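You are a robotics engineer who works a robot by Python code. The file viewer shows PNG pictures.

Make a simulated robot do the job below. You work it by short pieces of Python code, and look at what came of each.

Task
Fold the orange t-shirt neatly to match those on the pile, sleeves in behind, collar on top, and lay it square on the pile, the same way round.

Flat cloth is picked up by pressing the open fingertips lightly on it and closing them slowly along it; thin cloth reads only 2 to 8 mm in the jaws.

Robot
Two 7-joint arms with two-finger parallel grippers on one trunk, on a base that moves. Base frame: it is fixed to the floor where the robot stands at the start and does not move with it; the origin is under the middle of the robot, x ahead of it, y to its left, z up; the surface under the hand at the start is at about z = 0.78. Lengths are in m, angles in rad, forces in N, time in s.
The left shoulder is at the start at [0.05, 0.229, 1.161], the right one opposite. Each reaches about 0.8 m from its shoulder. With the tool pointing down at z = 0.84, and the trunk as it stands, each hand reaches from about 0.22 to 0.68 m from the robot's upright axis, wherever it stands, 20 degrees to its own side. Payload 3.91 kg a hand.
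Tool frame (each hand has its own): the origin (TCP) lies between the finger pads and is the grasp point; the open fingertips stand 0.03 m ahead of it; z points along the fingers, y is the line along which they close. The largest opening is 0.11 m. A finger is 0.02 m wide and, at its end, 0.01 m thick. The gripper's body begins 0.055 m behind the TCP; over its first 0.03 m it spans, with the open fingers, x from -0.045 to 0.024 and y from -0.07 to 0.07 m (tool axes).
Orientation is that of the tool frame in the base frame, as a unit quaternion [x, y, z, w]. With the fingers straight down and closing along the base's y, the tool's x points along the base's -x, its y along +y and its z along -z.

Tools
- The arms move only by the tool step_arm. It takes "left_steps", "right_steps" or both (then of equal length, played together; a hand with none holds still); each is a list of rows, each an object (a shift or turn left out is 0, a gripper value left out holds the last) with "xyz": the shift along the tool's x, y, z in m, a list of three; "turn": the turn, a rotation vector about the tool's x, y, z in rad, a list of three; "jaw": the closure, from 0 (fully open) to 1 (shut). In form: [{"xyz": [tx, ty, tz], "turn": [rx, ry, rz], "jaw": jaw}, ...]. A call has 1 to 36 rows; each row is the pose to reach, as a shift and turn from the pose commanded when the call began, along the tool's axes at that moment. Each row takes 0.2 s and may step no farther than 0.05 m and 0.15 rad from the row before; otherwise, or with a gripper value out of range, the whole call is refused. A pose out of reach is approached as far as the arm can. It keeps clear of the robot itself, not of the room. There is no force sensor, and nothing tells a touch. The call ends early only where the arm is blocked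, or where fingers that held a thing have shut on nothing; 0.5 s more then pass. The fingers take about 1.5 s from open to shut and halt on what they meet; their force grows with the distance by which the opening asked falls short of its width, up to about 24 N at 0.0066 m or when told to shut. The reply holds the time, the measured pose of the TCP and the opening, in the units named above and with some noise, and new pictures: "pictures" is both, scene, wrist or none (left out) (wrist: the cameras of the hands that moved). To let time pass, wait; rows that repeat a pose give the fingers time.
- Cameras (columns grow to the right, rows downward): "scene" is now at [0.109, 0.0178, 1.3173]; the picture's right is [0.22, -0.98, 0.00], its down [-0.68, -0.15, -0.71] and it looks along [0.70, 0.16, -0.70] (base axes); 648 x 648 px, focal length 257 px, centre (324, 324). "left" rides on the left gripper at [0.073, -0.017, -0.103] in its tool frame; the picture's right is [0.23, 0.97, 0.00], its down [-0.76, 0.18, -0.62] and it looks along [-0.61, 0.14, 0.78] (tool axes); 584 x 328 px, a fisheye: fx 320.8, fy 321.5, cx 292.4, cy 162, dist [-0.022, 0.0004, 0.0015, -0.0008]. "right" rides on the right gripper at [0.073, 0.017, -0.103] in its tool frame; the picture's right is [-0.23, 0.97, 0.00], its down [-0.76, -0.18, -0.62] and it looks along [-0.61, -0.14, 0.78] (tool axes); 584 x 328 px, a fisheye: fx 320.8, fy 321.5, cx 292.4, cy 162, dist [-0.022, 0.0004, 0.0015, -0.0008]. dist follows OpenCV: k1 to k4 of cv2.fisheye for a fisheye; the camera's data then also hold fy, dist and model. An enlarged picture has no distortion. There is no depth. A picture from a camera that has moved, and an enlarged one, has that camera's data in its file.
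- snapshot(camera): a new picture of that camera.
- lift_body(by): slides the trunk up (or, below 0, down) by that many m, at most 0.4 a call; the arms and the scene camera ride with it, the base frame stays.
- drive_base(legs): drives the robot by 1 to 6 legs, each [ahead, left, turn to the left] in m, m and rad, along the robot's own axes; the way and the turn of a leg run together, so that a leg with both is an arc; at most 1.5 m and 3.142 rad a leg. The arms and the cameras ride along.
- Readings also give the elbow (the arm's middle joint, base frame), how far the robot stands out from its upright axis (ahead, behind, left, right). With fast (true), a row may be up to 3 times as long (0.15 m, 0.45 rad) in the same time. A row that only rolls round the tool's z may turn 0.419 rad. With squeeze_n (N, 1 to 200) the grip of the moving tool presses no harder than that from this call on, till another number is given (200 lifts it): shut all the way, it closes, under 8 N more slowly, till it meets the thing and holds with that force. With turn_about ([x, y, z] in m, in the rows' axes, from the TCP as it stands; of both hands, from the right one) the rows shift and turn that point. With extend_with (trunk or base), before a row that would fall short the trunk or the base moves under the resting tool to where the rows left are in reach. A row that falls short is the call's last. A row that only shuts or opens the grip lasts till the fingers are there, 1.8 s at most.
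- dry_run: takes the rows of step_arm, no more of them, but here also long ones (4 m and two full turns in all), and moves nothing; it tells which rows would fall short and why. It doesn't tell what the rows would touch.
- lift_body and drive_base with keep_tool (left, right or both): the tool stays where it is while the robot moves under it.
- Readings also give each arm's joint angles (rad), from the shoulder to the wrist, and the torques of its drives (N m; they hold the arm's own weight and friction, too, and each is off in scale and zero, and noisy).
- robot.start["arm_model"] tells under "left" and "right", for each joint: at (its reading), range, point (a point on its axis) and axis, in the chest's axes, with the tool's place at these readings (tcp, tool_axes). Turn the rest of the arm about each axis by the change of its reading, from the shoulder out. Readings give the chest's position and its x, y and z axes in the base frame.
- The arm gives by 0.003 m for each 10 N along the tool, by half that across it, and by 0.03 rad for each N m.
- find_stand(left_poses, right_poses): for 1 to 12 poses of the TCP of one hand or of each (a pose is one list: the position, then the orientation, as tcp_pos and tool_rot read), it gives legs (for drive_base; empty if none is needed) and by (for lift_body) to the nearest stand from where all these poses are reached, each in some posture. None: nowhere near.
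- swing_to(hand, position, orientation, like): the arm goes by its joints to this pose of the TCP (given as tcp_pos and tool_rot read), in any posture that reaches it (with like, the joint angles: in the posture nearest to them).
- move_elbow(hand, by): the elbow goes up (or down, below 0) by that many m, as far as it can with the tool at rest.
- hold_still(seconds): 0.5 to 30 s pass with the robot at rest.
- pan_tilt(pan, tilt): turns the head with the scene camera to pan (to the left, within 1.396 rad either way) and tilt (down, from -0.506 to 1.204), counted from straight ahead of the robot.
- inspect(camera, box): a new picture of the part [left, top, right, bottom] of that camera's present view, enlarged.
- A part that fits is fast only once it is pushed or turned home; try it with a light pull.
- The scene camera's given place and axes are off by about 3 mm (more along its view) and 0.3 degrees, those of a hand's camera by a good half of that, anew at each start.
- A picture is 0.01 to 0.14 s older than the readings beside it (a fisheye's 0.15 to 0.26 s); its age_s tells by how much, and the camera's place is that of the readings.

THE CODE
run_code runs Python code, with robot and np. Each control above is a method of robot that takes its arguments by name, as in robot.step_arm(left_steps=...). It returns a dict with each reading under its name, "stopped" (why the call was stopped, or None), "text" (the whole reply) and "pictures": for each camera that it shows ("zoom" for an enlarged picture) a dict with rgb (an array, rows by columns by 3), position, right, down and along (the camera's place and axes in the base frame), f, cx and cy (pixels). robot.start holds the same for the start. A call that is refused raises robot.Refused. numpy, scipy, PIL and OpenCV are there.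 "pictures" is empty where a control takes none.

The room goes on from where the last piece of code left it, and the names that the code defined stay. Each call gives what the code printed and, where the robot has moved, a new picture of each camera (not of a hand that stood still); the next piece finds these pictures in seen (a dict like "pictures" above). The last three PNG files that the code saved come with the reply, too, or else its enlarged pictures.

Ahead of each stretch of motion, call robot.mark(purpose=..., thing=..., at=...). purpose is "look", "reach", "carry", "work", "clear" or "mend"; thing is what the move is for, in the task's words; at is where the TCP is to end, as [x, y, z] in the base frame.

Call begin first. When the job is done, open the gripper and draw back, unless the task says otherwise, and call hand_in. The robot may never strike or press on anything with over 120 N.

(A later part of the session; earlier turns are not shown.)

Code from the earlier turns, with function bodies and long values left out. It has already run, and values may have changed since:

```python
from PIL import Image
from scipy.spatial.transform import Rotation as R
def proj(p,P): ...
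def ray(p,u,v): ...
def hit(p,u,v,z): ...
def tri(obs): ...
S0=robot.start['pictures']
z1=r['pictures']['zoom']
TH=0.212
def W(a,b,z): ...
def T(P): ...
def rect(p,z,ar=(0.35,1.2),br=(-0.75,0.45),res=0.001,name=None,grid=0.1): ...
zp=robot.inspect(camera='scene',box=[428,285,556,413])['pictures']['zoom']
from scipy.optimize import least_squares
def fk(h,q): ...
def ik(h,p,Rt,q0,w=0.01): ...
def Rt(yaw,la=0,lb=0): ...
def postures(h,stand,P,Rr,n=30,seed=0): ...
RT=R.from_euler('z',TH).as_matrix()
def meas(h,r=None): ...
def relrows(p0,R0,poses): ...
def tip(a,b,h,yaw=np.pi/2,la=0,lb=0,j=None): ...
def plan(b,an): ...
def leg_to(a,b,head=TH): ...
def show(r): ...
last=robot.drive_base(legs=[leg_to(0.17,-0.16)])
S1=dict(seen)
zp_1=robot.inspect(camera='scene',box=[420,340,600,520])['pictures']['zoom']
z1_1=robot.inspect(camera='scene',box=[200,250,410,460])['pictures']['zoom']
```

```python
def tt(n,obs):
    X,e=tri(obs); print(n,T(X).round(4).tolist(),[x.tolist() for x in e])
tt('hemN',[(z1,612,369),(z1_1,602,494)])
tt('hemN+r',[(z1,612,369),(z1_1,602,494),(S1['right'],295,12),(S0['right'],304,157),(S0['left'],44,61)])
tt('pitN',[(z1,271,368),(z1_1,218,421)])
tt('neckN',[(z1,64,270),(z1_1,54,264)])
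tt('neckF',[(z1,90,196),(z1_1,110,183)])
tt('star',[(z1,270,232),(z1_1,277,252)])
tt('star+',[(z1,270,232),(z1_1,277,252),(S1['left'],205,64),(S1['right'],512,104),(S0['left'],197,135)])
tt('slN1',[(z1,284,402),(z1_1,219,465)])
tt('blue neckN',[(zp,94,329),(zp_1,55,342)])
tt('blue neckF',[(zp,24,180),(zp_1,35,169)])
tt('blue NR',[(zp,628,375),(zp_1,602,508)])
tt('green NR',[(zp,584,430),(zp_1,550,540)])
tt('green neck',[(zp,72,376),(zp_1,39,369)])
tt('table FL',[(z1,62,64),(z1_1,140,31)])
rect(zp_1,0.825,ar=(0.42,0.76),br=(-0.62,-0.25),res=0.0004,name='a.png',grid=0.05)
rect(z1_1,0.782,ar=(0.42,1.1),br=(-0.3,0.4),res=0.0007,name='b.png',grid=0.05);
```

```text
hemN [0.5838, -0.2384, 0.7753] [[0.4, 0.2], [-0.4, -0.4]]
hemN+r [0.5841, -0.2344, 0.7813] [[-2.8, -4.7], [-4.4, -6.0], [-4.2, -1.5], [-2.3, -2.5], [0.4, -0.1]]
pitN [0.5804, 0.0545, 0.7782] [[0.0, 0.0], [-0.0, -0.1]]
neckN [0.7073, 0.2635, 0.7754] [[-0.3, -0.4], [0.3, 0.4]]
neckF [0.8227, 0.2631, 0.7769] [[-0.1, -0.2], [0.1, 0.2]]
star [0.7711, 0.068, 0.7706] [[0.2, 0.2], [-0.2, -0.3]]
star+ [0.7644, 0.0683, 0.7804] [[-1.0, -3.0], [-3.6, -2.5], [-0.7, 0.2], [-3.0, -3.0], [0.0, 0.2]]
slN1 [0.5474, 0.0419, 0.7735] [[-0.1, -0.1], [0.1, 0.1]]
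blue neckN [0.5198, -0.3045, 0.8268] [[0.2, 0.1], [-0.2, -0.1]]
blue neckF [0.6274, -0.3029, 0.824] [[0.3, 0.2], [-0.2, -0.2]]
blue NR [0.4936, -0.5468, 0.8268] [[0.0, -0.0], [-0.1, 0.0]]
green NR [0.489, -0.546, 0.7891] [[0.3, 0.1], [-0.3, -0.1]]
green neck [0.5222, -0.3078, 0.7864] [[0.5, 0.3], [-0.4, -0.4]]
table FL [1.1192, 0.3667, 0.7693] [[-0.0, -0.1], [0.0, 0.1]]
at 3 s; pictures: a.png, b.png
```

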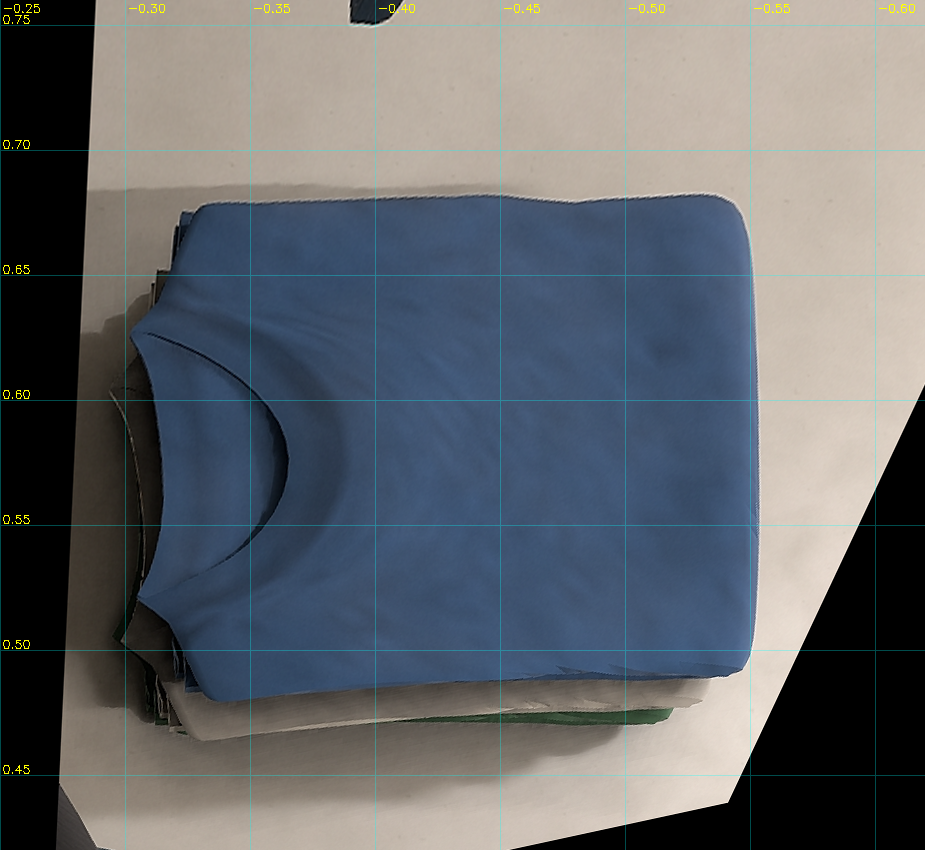

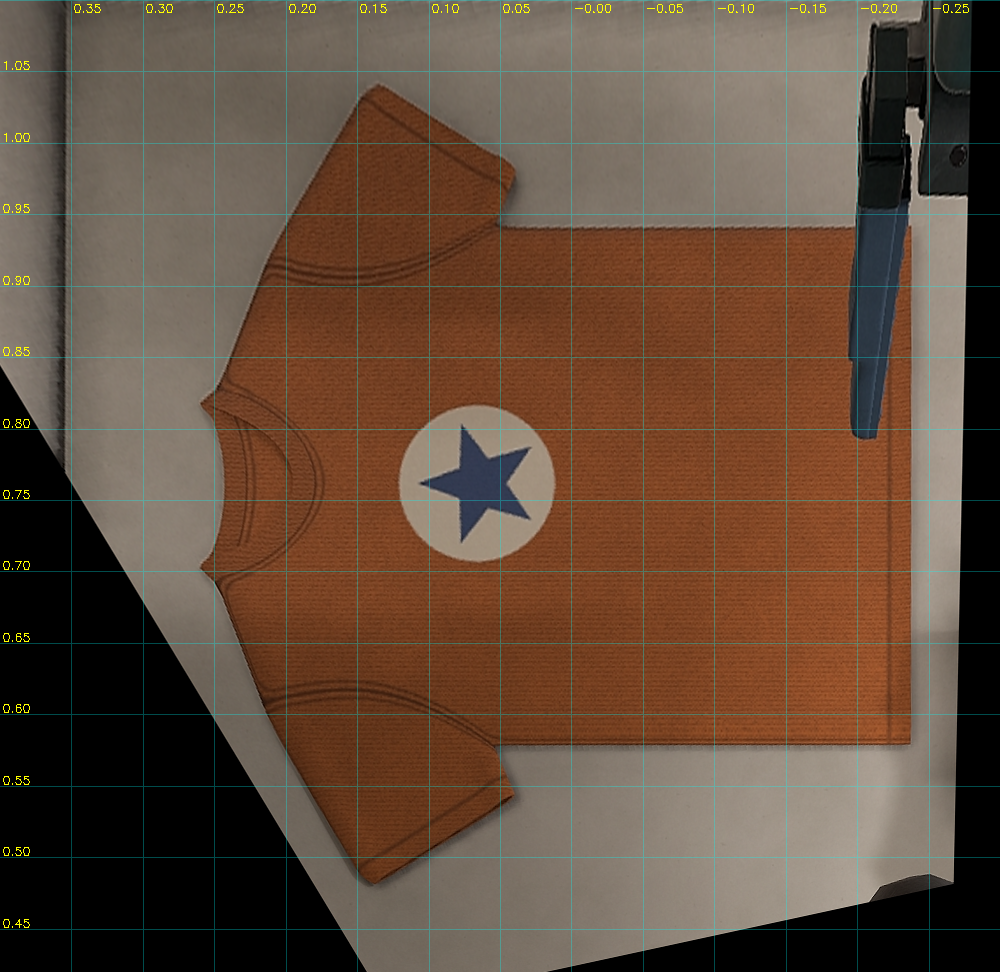

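```python
from scipy.spatial.transform import Slerp
cmd={}
def sync():
    for h in('left','right'):
        p,Q=meas(h); cmd[h]=(p,Q,cmd[h][2] if h in cmd else 0.0)
sync()
def J(w): return 1-w/0.11
def seg(A,B,n,ease=True):
    sl=Slerp([0,1],R.from_matrix([A[1],B[1]])); out=[]
    for i in range(1,n+1):
        t=i/n
        if ease: t=0.5*t+0.5*(3*t*t-2*t**3)
        jb=A[2] if B[2] is None else B[2]
        out.append((A[0]+(B[0]-A[0])*t,sl(t).as_matrix(),A[2]+(jb-A[2])*t))
    return out
def go(left=None,right=None,dry=False,pictures='both',**kw):
    global last
    a={}
    for h,ps in(('left',left),('right',right)):
        if ps: a[h+'_steps']=relrows(cmd[h][0],cmd[h][1],ps)
    t=robot.dry_run(**a)['text']
    if dry or 'every row is in reach' not in t:
        print('DRY:',t); return None
    last=robot.step_arm(pictures=pictures,**a,**kw)
    for h,ps in(('left',left),('right',right)):
        if ps: cmd[h]=(ps[-1][0],ps[-1][1],ps[-1][2] if ps[-1][2] is not None else cmd[h][2])
    show(last)
    if last['stopped']: print(last['text'])
    return last
def mark(purpose,thing,pose): robot.mark(purpose=purpose,thing=thing,at=[float(x) for x in RT@pose[0]])
L=tip(0.662,0.218,0.045,j=J(0.05)); Rr=tip(0.662,-0.218,0.045,j=J(0.05))
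mark('reach','orange t-shirt, shoulder and hem on the near fold line',tip(0.662,0.218,0))
go(seg(cmd['left'],L,14),seg(cmd['right'],Rr,14))
```

```text
stopped: None clock 6.0
left tip [0.6623, 0.2175, 0.8246] z [-0.005  0.003 -1.   ] x [-0.001  1.     0.003] w 0.0496 elbow [0.523 0.026 1.23 ]
    q [1.841, -0.178, 2.386, 1.473, 1.124, 0.876, 0.564] tq [12.79, -0.02, -5.68, -2.48, 0.03, -0.24, 0.09]
right tip [0.663, -0.2183, 0.8243] z [ 0.  0. -1.] x [0.004 1.    0.   ] w 0.0496 elbow [ 0.514 -0.472  1.106]
    q [1.393, 0.33, -1.689, 1.419, -1.712, 1.374, -0.459] tq [13.37, -0.6, 5.33, 0.82, -0.05, -0.08, 0.11]
base [ 0.174 -0.158] 0.204 chest z 1.162
at 6 s; pictures: scene, right, left
```

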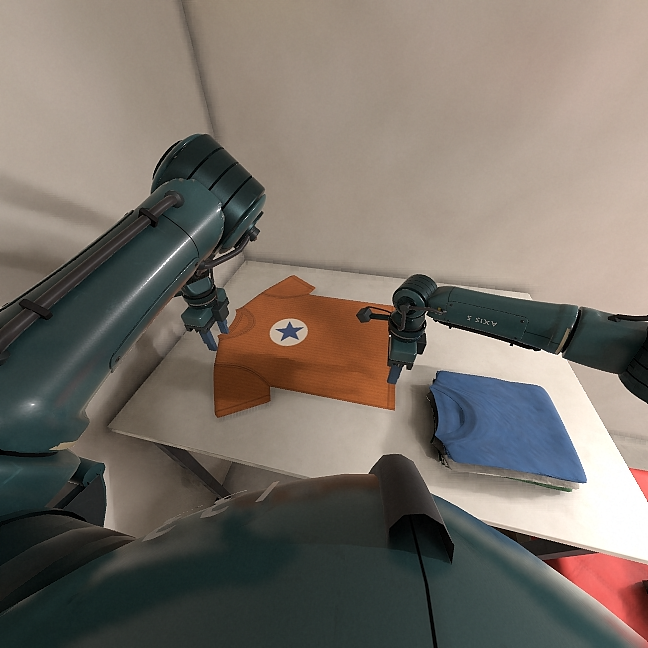

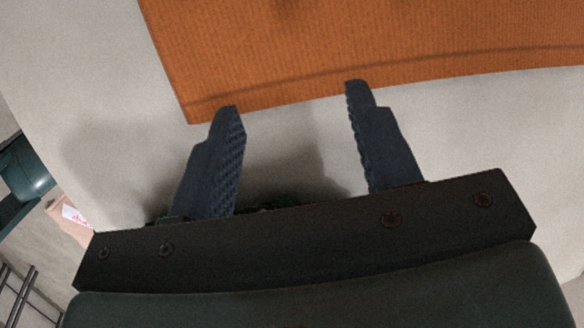

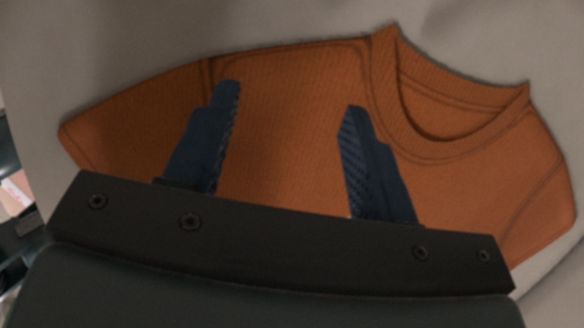

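```python
S2=dict(seen)
obs={'hemN':[('scene',z1,612,369),('scene',z1_1,602,494),('right',S1['right'],295,12),('right',S0['right'],304,157),('left',S0['left'],44,61),('right',S2['right'],188,124)],
'neckN':[('scene',z1,64,270),('scene',z1_1,54,264),('left',S0['left'],305,107),('left',S1['left'],333,53),('left',S2['left'],394,22),('right',S0['right'],578,116)],
'neckF':[('scene',z1,90,196),('scene',z1_1,110,183),('left',S0['left'],303,162),('left',S1['left'],315,116),('left',S2['left'],529,80)],
'star':[('scene',z1,270,232),('scene',z1_1,277,252),('left',S1['left'],205,64),('right',S1['right'],512,104),('left',S0['left'],197,135)],
'pitN':[('scene',z1,271,368),('scene',z1_1,218,421),('left',S0['left'],176,40),('right',S0['right'],488,89)],
'hemF':[('scene',z1,542,133),('left',S1['left'],65,128)],
'slN1':[('scene',z1,284,402),('scene',z1_1,219,465),('left',S0['left'],165,19),('right',S0['right'],478,71)],
'shN':[('scene',z1,88,345),('scene',z1_1,43,357),('left',S2['left'],208,58)],
'bN':[('scene',zp,94,329),('scene',zp_1,55,342)],'bF':[('scene',zp,24,180),('scene',zp_1,35,169),('right',S1['right'],247,75)]}
names=list(obs); cams=['scene','left','right']
def corr(p,x):
    M=np.c_[p['right'],p['down'],p['along']]; q=dict(p)
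    q['position']=p['position']+M@x[:3]; M2=M@R.from_rotvec(x[3:]).as_matrix()
    q['right'],q['down'],q['along']=M2.T; return q
def res(x):
    C=x[:18].reshape(3,6); P=x[18:].reshape(-1,3); out=[]
    for n,X in zip(names,P):
        for c,p,u,v in obs[n]:
            sg=1.0 if c=='scene' else 1.5
            out+=list((proj(corr(p,C[cams.index(c)]),X)-[u,v])/sg)
    out+=list(C[0]/[.003,.003,.005,.005,.005,.005])+list((C[1:]/[.003,.003,.003,.005,.005,.005]).ravel())
    zz=P[:8,2]; out+=list((zz-zz.mean())/0.002)
    return np.array(out)
x0=np.r_[np.zeros(18),np.concatenate([tri([o[1:] for o in obs[n]])[0] for n in names])]
o=least_squares(res,x0); C=o.x[:18].reshape(3,6); print(C*1000, np.sqrt(np.mean(o.fun**2)))
for n,X in zip(names,o.x[18:].reshape(-1,3)): print(n,T(X).round(4).tolist())
CC=dict(zip(cams,C))
for h in('left','right'): 
    M=np.c_[S2[h]['right'],S2[h]['down'],S2[h]['along']]; print(h,T(M@CC[h][:3])*1000)
rect(S2['left'],0.782,ar=(0.5,0.85),br=(0.1,0.3),res=0.0005,name='a.png',grid=0.02)
rect(S2['right'],0.782,ar=(0.52,0.8),br=(-0.3,-0.15),res=0.0005,name='b.png',grid=0.02);
```

```text
[[-1.735 -2.976  3.011  4.089 -1.51   0.206]
 [-1.243  0.123 -0.267 -5.217  2.373  0.055]
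 [-1.359 -0.348  1.796  2.803 -2.356 -5.374]] 0.45936792385281644
hemN [0.5859, -0.2332, 0.7824]
neckN [0.7085, 0.264, 0.7829]
neckF [0.8247, 0.2649, 0.783]
star [0.7672, 0.0691, 0.7824]
pitN [0.5842, 0.0572, 0.7831]
hemF [0.9466, -0.2338, 0.7841]
slN1 [0.5491, 0.0438, 0.7821]
shN [0.6095, 0.2184, 0.7845]
bN [0.5232, -0.2993, 0.8319]
bF [0.6307, -0.298, 0.8287]
left [-1.225 -0.215  0.291]
right [-1.52  -0.508 -1.62 ]
at 6 s; pictures: a.png, b.png
```

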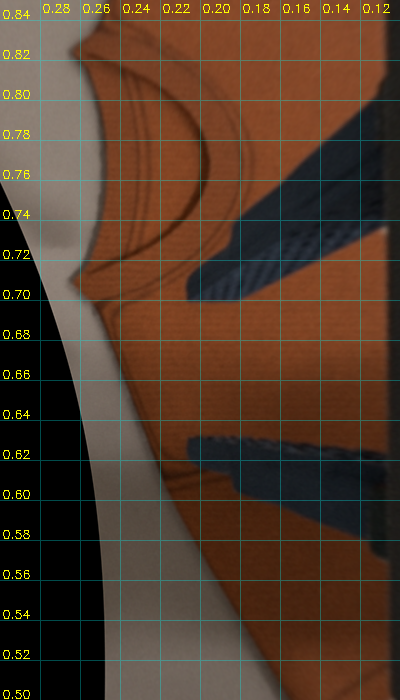

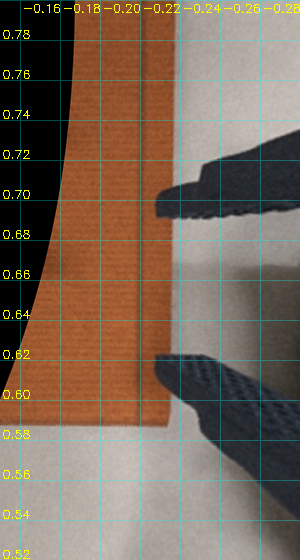

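```python
AN=0.6665
L=tip(AN,0.220,0.0,j=J(0.05)); Rr=tip(AN,-0.219,0.0,j=J(0.05))
def down(h,P,n=3):
    M=(P[0]+[0,0,0.008],P[1],P[2]); return seg(cmd[h],M,n)+seg(M,P,2,False)
go(down('left',L),down('right',Rr))
```

```text
stopped: None clock 7.5
left tip [0.6673, 0.2193, 0.7828] z [ 0.     0.003 -1.   ] x [-0.001  1.     0.003] w 0.0496 elbow [0.53 0.03 1.19]
    q [1.709, -0.169, 2.354, 1.381, 1.216, 0.869, 0.555] tq [10.93, 1.4, -4.55, -1.87, 0.05, -0.29, 0.03]
right tip [0.6677, -0.2187, 0.7852] z [ 0.004 -0.002 -1.   ] x [ 0.004  1.    -0.002] w 0.0492 elbow [ 0.512 -0.462  1.086]
    q [1.328, 0.297, -1.719, 1.333, -1.754, 1.307, -0.496] tq [9.8, -1.56, 2.14, 0.15, -0.12, -0.53, 0.14]
base [ 0.174 -0.158] 0.204 chest z 1.1614
at 7 s; pictures: scene, right, left
```

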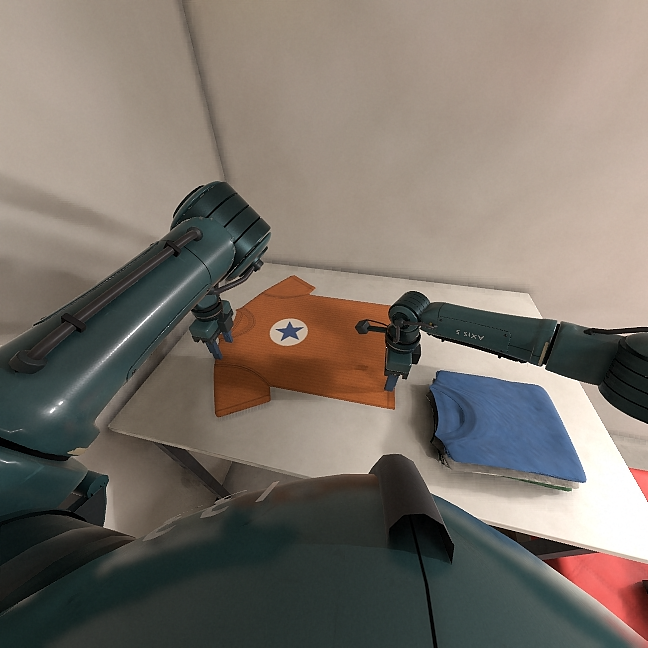

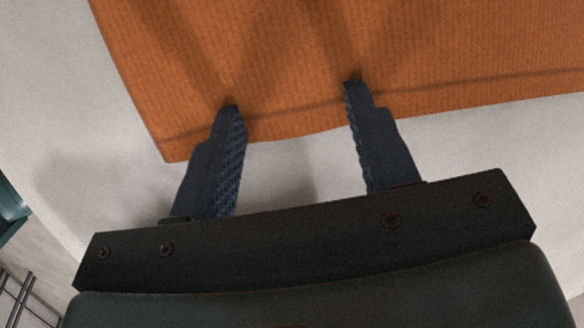

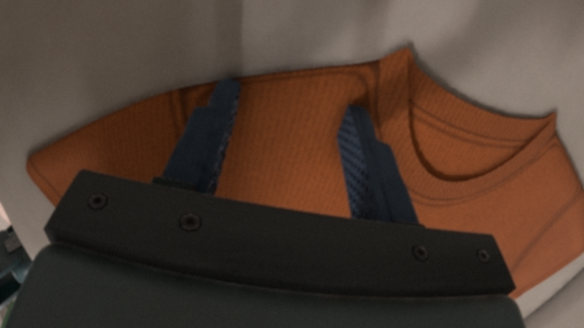

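```python
def closing(h,P,w0,n):
    return [(P[0],P[1],J(w0*(1-i/n))) for i in range(1,n+1)]+[(P[0],P[1],1.0)]
L=tip(AN,0.220,0.0005); Rr=tip(AN,-0.219,0.0027)
mark('work','orange t-shirt, pinch the near fold line',L)
go(closing('left',L,0.05,10),closing('right',Rr,0.05,10))
robot.inspect(camera='right',box=[200,30,400,200]);robot.inspect(camera='left',box=[200,30,400,200]);robot.inspect(camera='scene',box=[190,250,430,440]);
```

```text
stopped: None clock 11.9
left tip [0.6677, 0.2194, 0.783] z [ 0.002  0.001 -1.   ] x [-0.003  1.     0.001] w 0.004 elbow [0.53  0.029 1.19 ]
    q [1.712, -0.169, 2.354, 1.384, 1.22, 0.869, 0.553] tq [11.12, 1.6, -5.46, -1.9, -0.08, -0.4, 0.13]
right tip [0.6676, -0.2187, 0.7855] z [ 0.002  0.004 -1.   ] x [-0.003  1.     0.004] w 0.0044 elbow [ 0.512 -0.463  1.086]
    q [1.33, 0.302, -1.716, 1.339, -1.751, 1.306, -0.503] tq [11.25, -0.16, 3.06, 0.49, 0.01, 0.16, 0.14]
base [ 0.174 -0.158] 0.206 chest z 1.1611
at 12 s; pictures: scene, right, left, 046_zoom.png, 047_zoom.png, 048_zoom.png
```

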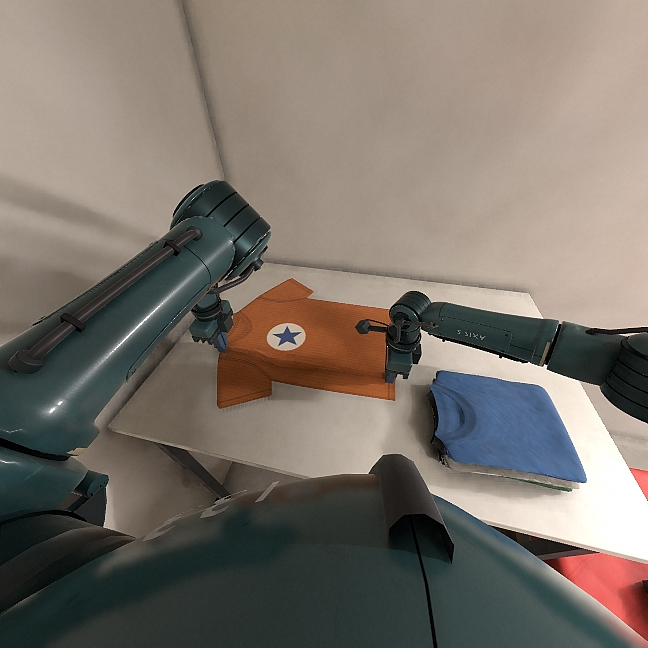

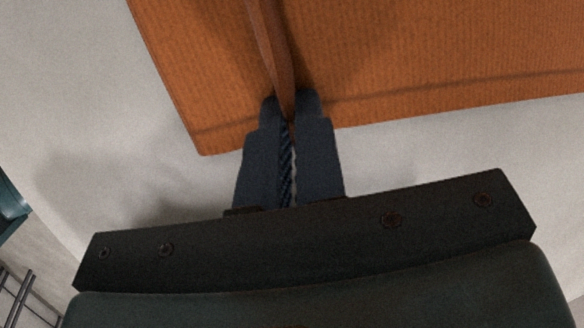

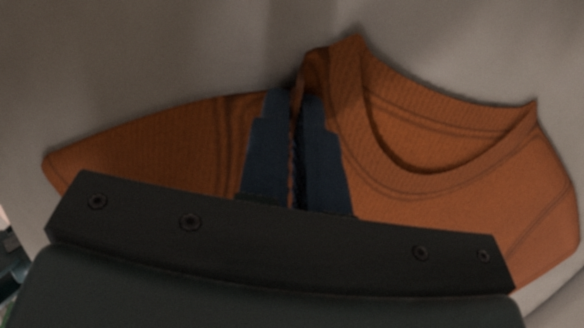

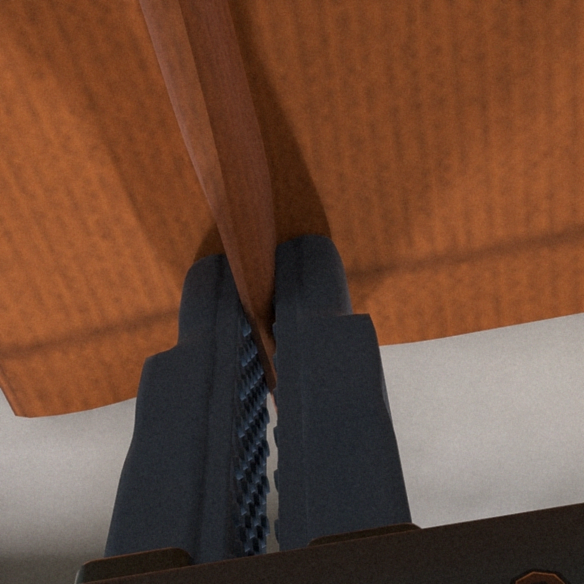

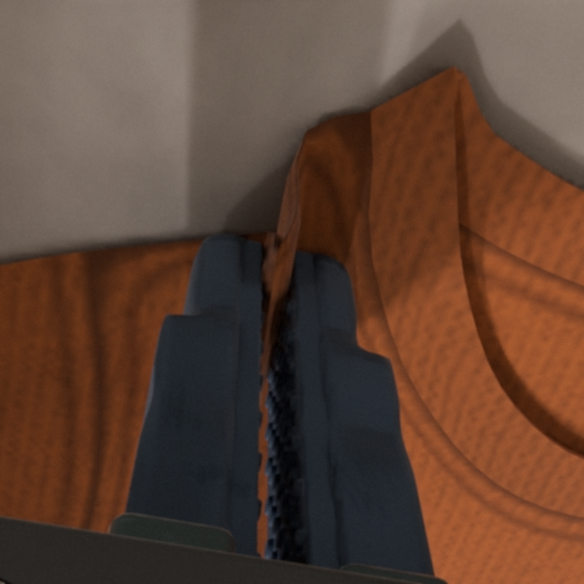

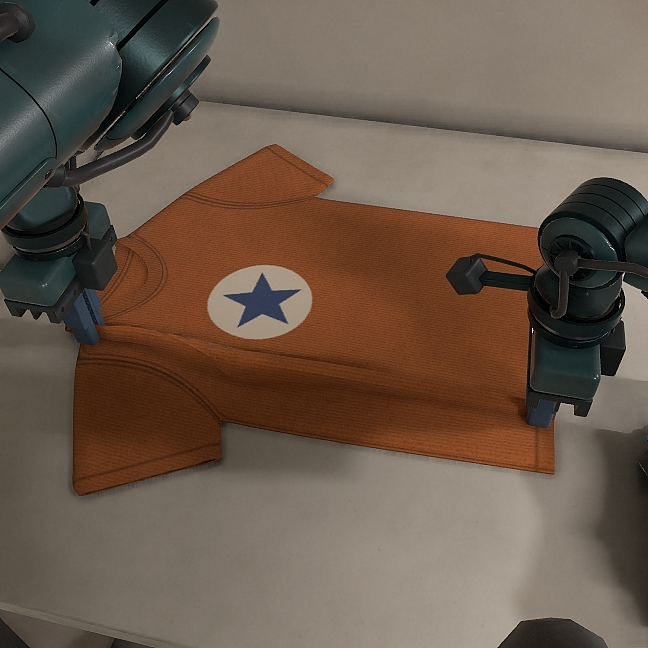

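```python
DZ={'left':0.002,'right':0.0045}
def tp(h,a,b,hh,**k): return tip(a,b,hh+DZ[h],**k)
L=tp('left',AN,0.222,0.185,j=1); Rr=tp('right',AN,-0.221,0.185,j=1)
mark('work','orange t-shirt, fold the near side behind',L)
go(seg(cmd['left'],L,12),seg(cmd['right'],Rr,12))
robot.inspect(camera='scene',box=[170,220,450,500]);
```

```text
stopped: None clock 15.3
left tip [0.6671, 0.2221, 0.9668] z [-0.002  0.006 -1.   ] x [-0.003  1.     0.006] w 0.004 elbow [ 0.495 -0.001  1.293]
    q [2.059, -0.278, 2.194, 1.518, 1.028, 1.171, 0.604] tq [11.8, 1.06, -7.13, -3.67, -0.15, -0.27, 0.05]
right tip [0.667, -0.2209, 0.9686] z [-0.002  0.006 -1.   ] x [-0.003  1.     0.006] w 0.0044 elbow [ 0.516 -0.481  1.175]
    q [1.614, 0.363, -1.545, 1.477, -1.531, 1.613, -0.464] tq [13.55, -0.47, 5.48, -0.46, -0.08, 0.13, 0.13]
base [ 0.174 -0.158] 0.206 chest z 1.1611
at 16 s; pictures: scene, right, left, 052_zoom.png
```

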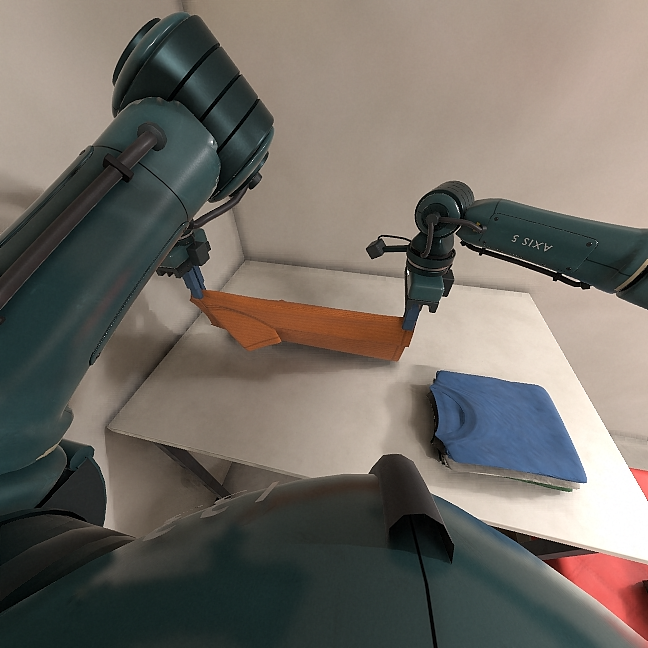

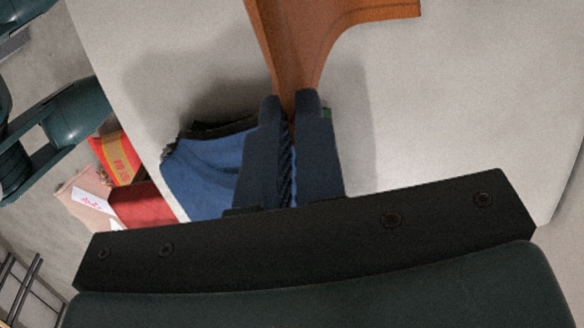

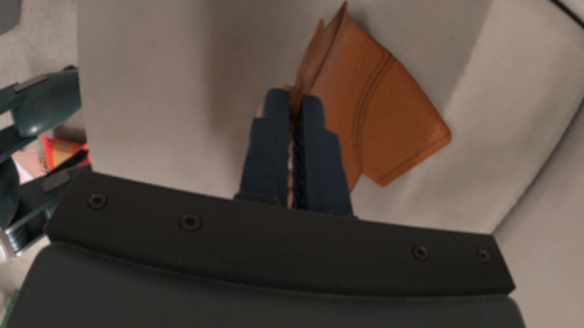

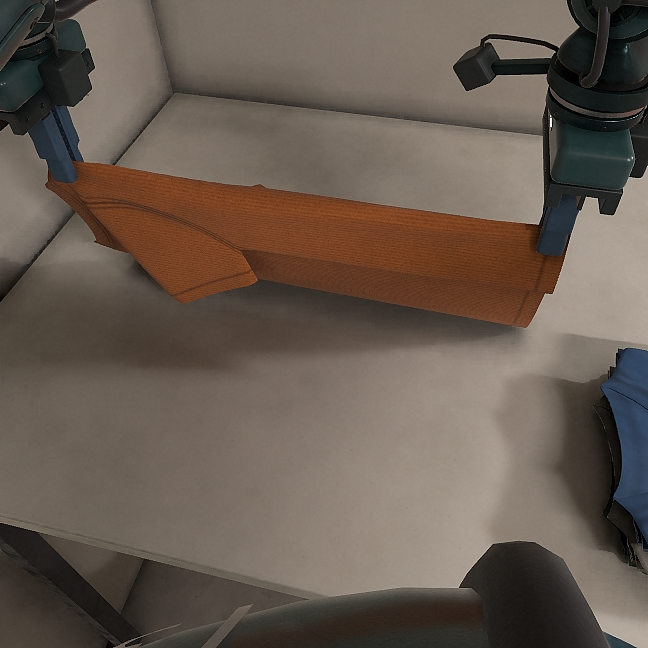

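```python
def insp(cam,box): return corr(robot.inspect(camera=cam,box=box)['pictures']['zoom'],CC[cam])
def sn(cam): return corr(seen[cam],CC[cam])
def hita(p,u,v,a):
    d=T(ray(p,u,v)); o=T(p['position']); return o+d*(a-o[0])/d[0]
def hitb(p,u,v,b):
    d=T(ray(p,u,v)); o=T(p['position']); return o+d*(b-o[1])/d[1]
z=insp('scene',[170,220,450,500])
for n,(u,v) in dict(sltip=(184,302),slcorner=(258,281),pit=(243,250),hemcorner=(554,292),ridge=(330,203),low=(527,327)).items():
    print(n,[hita(z,u,v,a) for a in(0.64,0.66,0.68)])
print('tip by b',hitb(z,184,302,0.143),hitb(z,258,281,0.044),hitb(z,554,292,-0.236))
print(T(hit(sn('right'),421,16,0.783)),T(hit(sn('left'),451,137,0.783)),T(hit(sn('left'),382,187,0.783)))
```

```text
sltip [array([0.64 , 0.124, 0.834]), array([0.66 , 0.139, 0.807]), array([0.68 , 0.154, 0.78 ])]
slcorner [array([0.64 , 0.036, 0.888]), array([0.66 , 0.046, 0.864]), array([0.68 , 0.055, 0.839])]
pit [array([0.64 , 0.045, 0.928]), array([0.66 , 0.056, 0.906]), array([0.68 , 0.066, 0.884])]
hemcorner [array([ 0.64 , -0.231,  0.937]), array([ 0.66 , -0.236,  0.916]), array([ 0.68 , -0.242,  0.894])]
ridge [array([ 0.64 , -0.04 ,  1.001]), array([ 0.66 , -0.034,  0.983]), array([ 0.68 , -0.028,  0.965])]
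low [array([ 0.64 , -0.219,  0.886]), array([ 0.66 , -0.223,  0.861]), array([ 0.68 , -0.228,  0.837])]
tip by b [0.666 0.143 0.799] [0.657 0.044 0.868] [ 0.659 -0.236  0.917]
[ 0.795 -0.234  0.783] [0.9   0.136 0.783] [0.84  0.033 0.783]
at 16 s; pictures: 054_zoom.png
```

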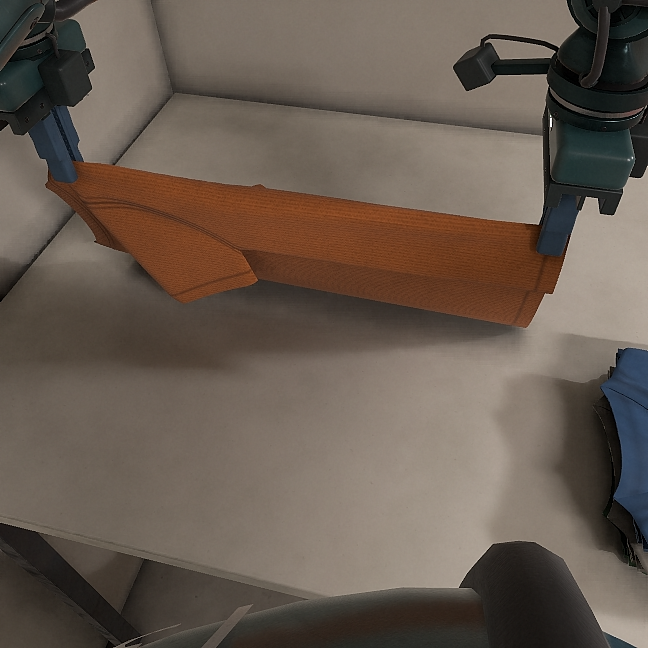

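```python
def laydown(h,b,a0,h0,a1,h1,la1,n):
    out=[]
    for i in range(1,n+1):
        t=i/n; t=0.6*t+0.4*(3*t*t-2*t**3)
        ta=t-0.06*np.sin(np.pi*t)
        out.append(tp(h,a0+(a1-a0)*ta,b,h0+(h1-h0)*t,la=la1*t,j=1))
    return out
Lp=laydown('left',0.222,AN,0.185,0.50,0.013,-0.6,18); Rp=laydown('right',-0.221,AN,0.185,0.50,0.013,-0.6,18)
mark('work','orange t-shirt, fold the near side behind',Lp[-1])
go(Lp,Rp)
z=insp('scene',[150,260,450,560])
```

```text
stopped: None clock 19.7
left tip [0.4997, 0.2222, 0.7953] z [ 0.564  0.003 -0.826] x [0.    1.    0.004] w 0.0036 elbow [0.533 0.066 1.18 ]
    q [1.686, -0.045, 2.471, 2.311, 2.571, 1.358, -1.047] tq [8.18, 0.95, -4.91, 0.5, 0.31, 0.21, 0.12]
right tip [0.5003, -0.2208, 0.7975] z [ 0.564  0.004 -0.825] x [-0.001  1.     0.004] w 0.0044 elbow [ 0.497 -0.486  1.058]
    q [1.25, 0.37, -2.063, 2.279, -2.735, 1.637, 0.527] tq [8.85, -1.1, 3.7, 2.49, -0.38, 0.39, 0.1]
base [ 0.174 -0.158] 0.206 chest z 1.1606
at 20 s; pictures: scene, right, left, 057_zoom.png
```

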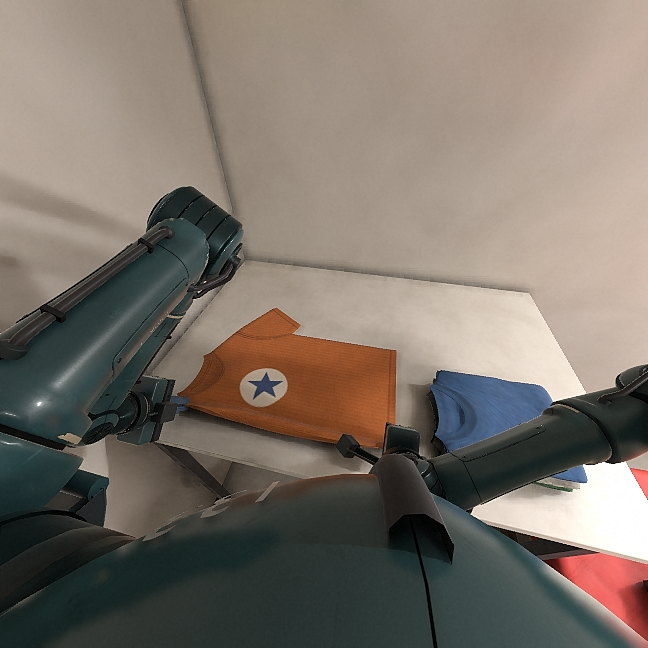

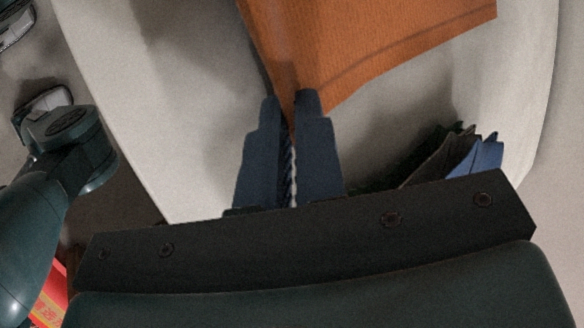

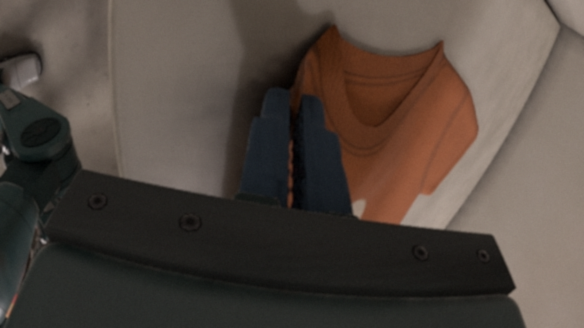

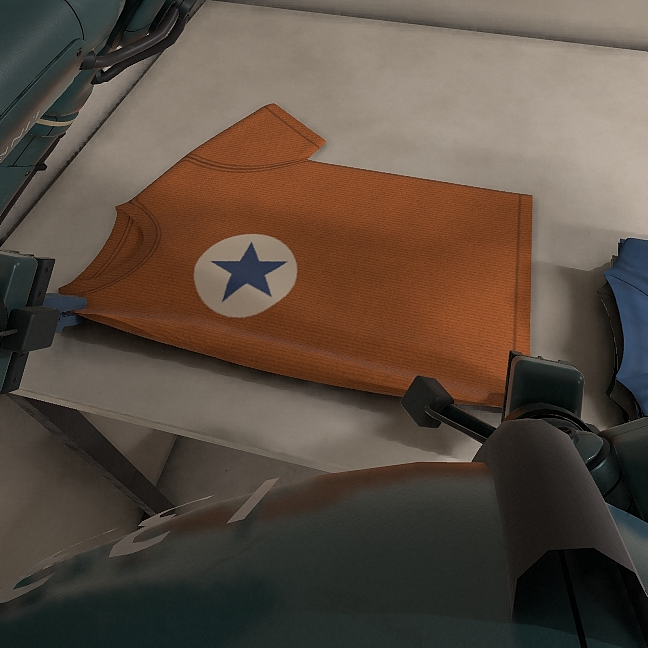

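```python
for n,(u,v) in dict(hemF=(532,195),pitF=(307,161),neckF=(116,207),neckN=(59,290),star=(249,270),slF2=(272,103),slF1=(326,143)).items(): print(n,T(hit(z,u,v,0.784)).round(4))
rect(z,0.785,ar=(0.42,0.9),br=(-0.3,0.32),res=0.0006,name='a.png',grid=0.05);
```

```text
hemF [ 0.76  -0.234  0.784]
pitF [0.757 0.057 0.784]
neckF [0.634 0.261 0.784]
neckN [0.518 0.26  0.784]
star [0.585 0.07  0.784]
slF2 [0.858 0.142 0.784]
slF1 [0.794 0.042 0.784]
at 20 s; pictures: a.png
```

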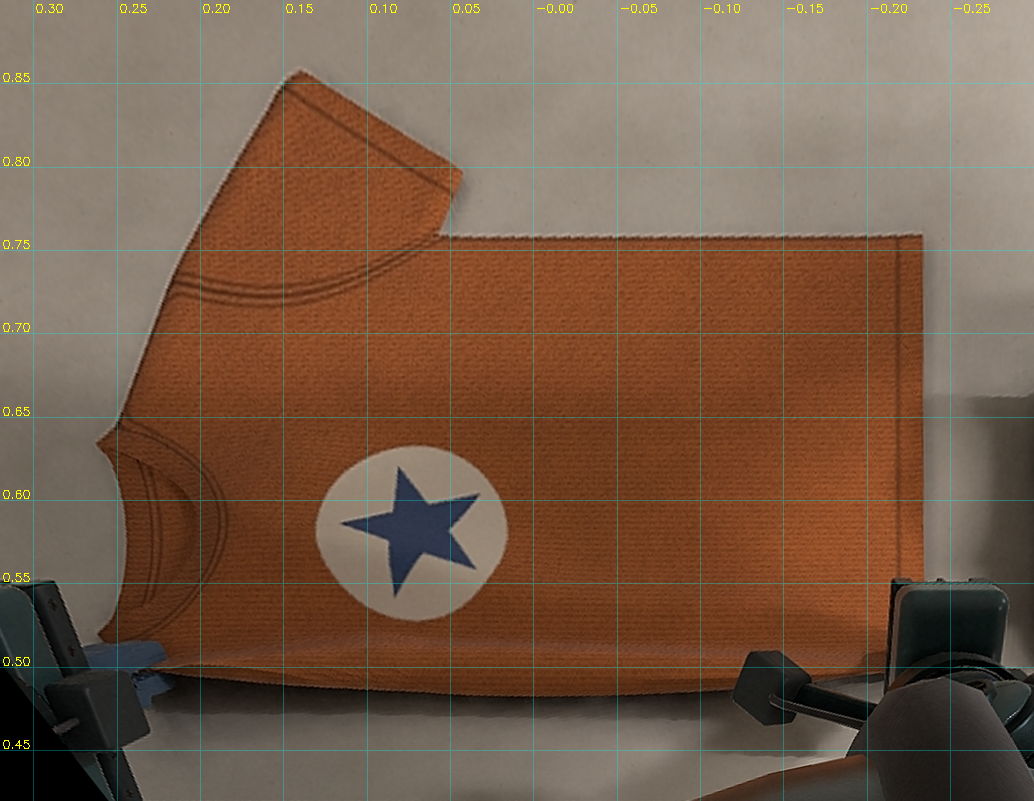

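```python
def rel_path(h,b):
    w=[tp(h,0.499,b,0.015,la=-0.6,j=J(0.016)),tp(h,0.496,b,0.018,la=-0.6,j=J(0.028)),tp(h,0.486,b,0.021,la=-0.58,j=J(0.030)),tp(h,0.474,b,0.028,la=-0.54,j=J(0.032)),tp(h,0.466,b,0.042,la=-0.47,j=J(0.036)),tp(h,0.470,b,0.058,la=-0.39,j=J(0.04)),tp(h,0.49,b,0.068,la=-0.31,j=J(0.044))]
    return w+seg(w[-1],tp(h,0.678,b,0.045,j=J(0.05)),7)
Lp=rel_path('left',0.222); Rp=rel_path('right',-0.221)
mark('clear','orange t-shirt, near fold',Lp[6])
r_=go(Lp,Rp,dry=True)
```

```text
DRY: every row is in reach
at 20 s; pictures: scene
```

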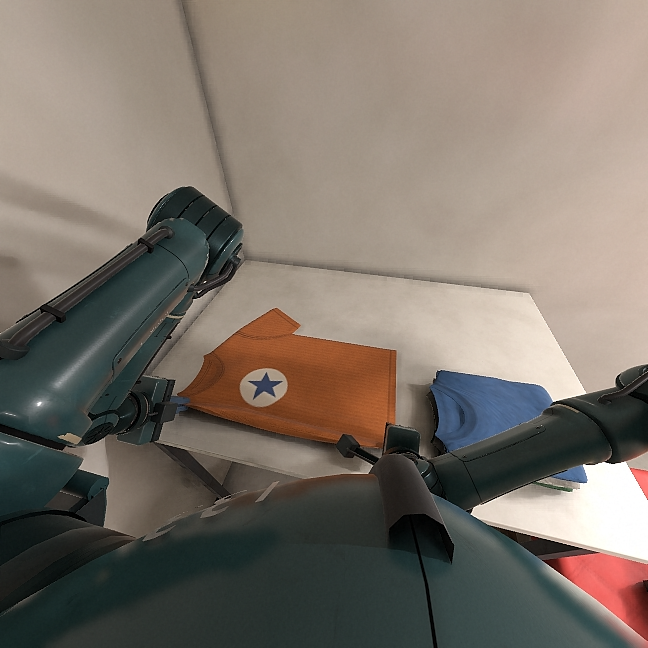

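```python
go(Lp[:7],Rp[:7])
z=insp('scene',[150,260,450,560])
```

```text
stopped: None clock 21.7
left tip [0.4902, 0.2226, 0.8503] z [ 0.305  0.002 -0.952] x [0.001 1.    0.003] w 0.044 elbow [0.514 0.014 1.257]
    q [1.932, -0.222, 2.307, 2.354, 2.101, 1.038, -0.688] tq [7.73, 0.71, -5.41, -0.32, 0.29, 0.14, 0.02]
right tip [0.4906, -0.2209, 0.8522] z [ 0.304  0.002 -0.953] x [-0.003  1.     0.001] w 0.0436 elbow [ 0.499 -0.51   1.099]
    q [1.367, 0.461, -1.796, 2.316, -2.215, 1.566, 0.33] tq [9.06, -0.98, 4.3, 1.48, -0.34, 0.18, 0.17]
base [ 0.174 -0.158] 0.206 chest z 1.1616
at 22 s; pictures: scene, right, left, 063_zoom.png
```

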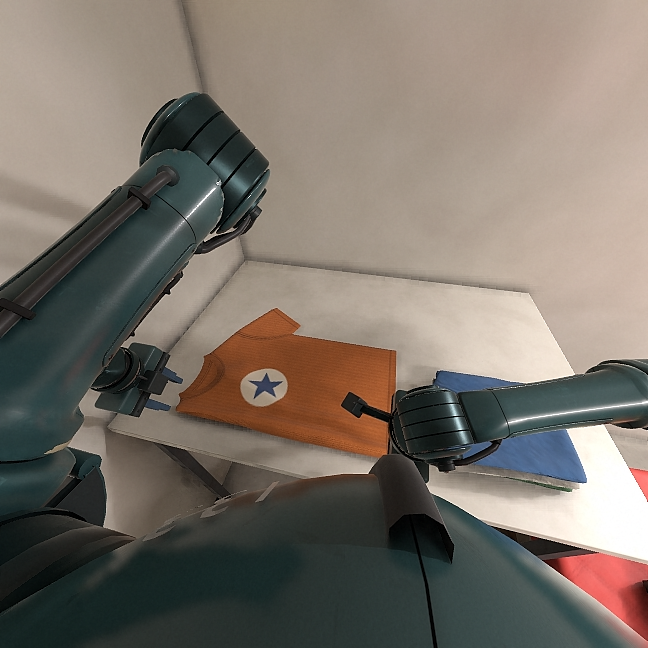

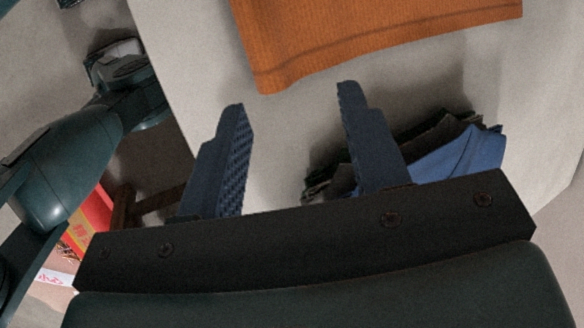

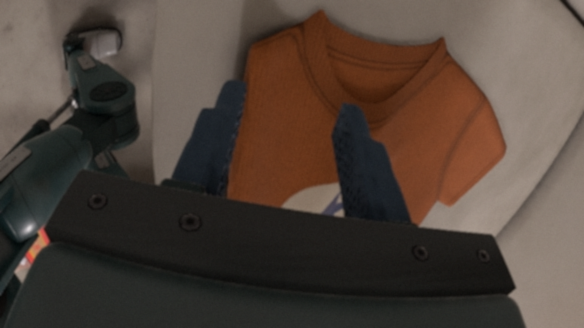

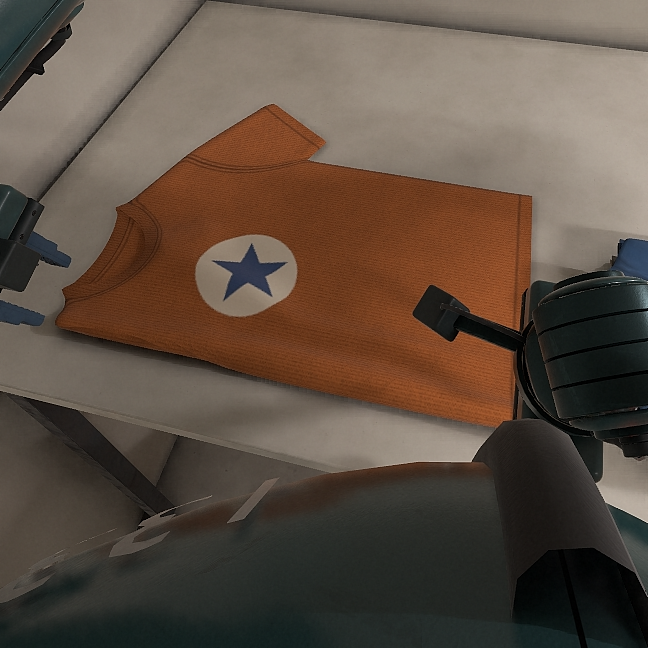

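```python
mark('reach','orange t-shirt, shoulder and hem on the far fold line',tp('left',0.678,0.22,0))
go(Lp[7:],Rp[7:])
z=insp('scene',[160,280,420,540])
rect(z,0.786,ar=(0.42,0.9),br=(-0.3,0.32),res=0.0006,name='a.png',grid=0.05);
i1=rect(sn('left'),0.784,ar=(0.45,0.87),br=(0.1,0.3),res=0.0005,grid=0.02)
i2=rect(sn('right'),0.784,ar=(0.45,0.87),br=(-0.3,-0.15),res=0.0005,grid=0.02)
Image.fromarray(np.hstack([i1,i2])).save('b.png')
Image.fromarray(z['rgb']).save('c.png')
```

```text
stopped: None clock 23.8
left tip [0.6777, 0.2223, 0.8264] z [-0.004  0.005 -1.   ] x [-0.003  1.     0.005] w 0.05 elbow [0.526 0.01  1.196]
    q [1.723, -0.243, 2.196, 1.395, 1.281, 1.028, 0.559] tq [13.31, 0.15, -6.23, -2.03, 0.08, -0.26, 0.01]
right tip [0.6783, -0.2213, 0.8289] z [-0.003  0.003 -1.   ] x [-0.001  1.     0.003] w 0.0496 elbow [ 0.514 -0.469  1.102]
    q [1.375, 0.319, -1.642, 1.354, -1.723, 1.401, -0.522] tq [13.78, -1.05, 5.2, 0.92, -0.08, -0.06, 0.17]
base [ 0.174 -0.158] 0.206 chest z 1.1617
at 24 s; pictures: scene, right, left, a.png, b.png, c.png
```

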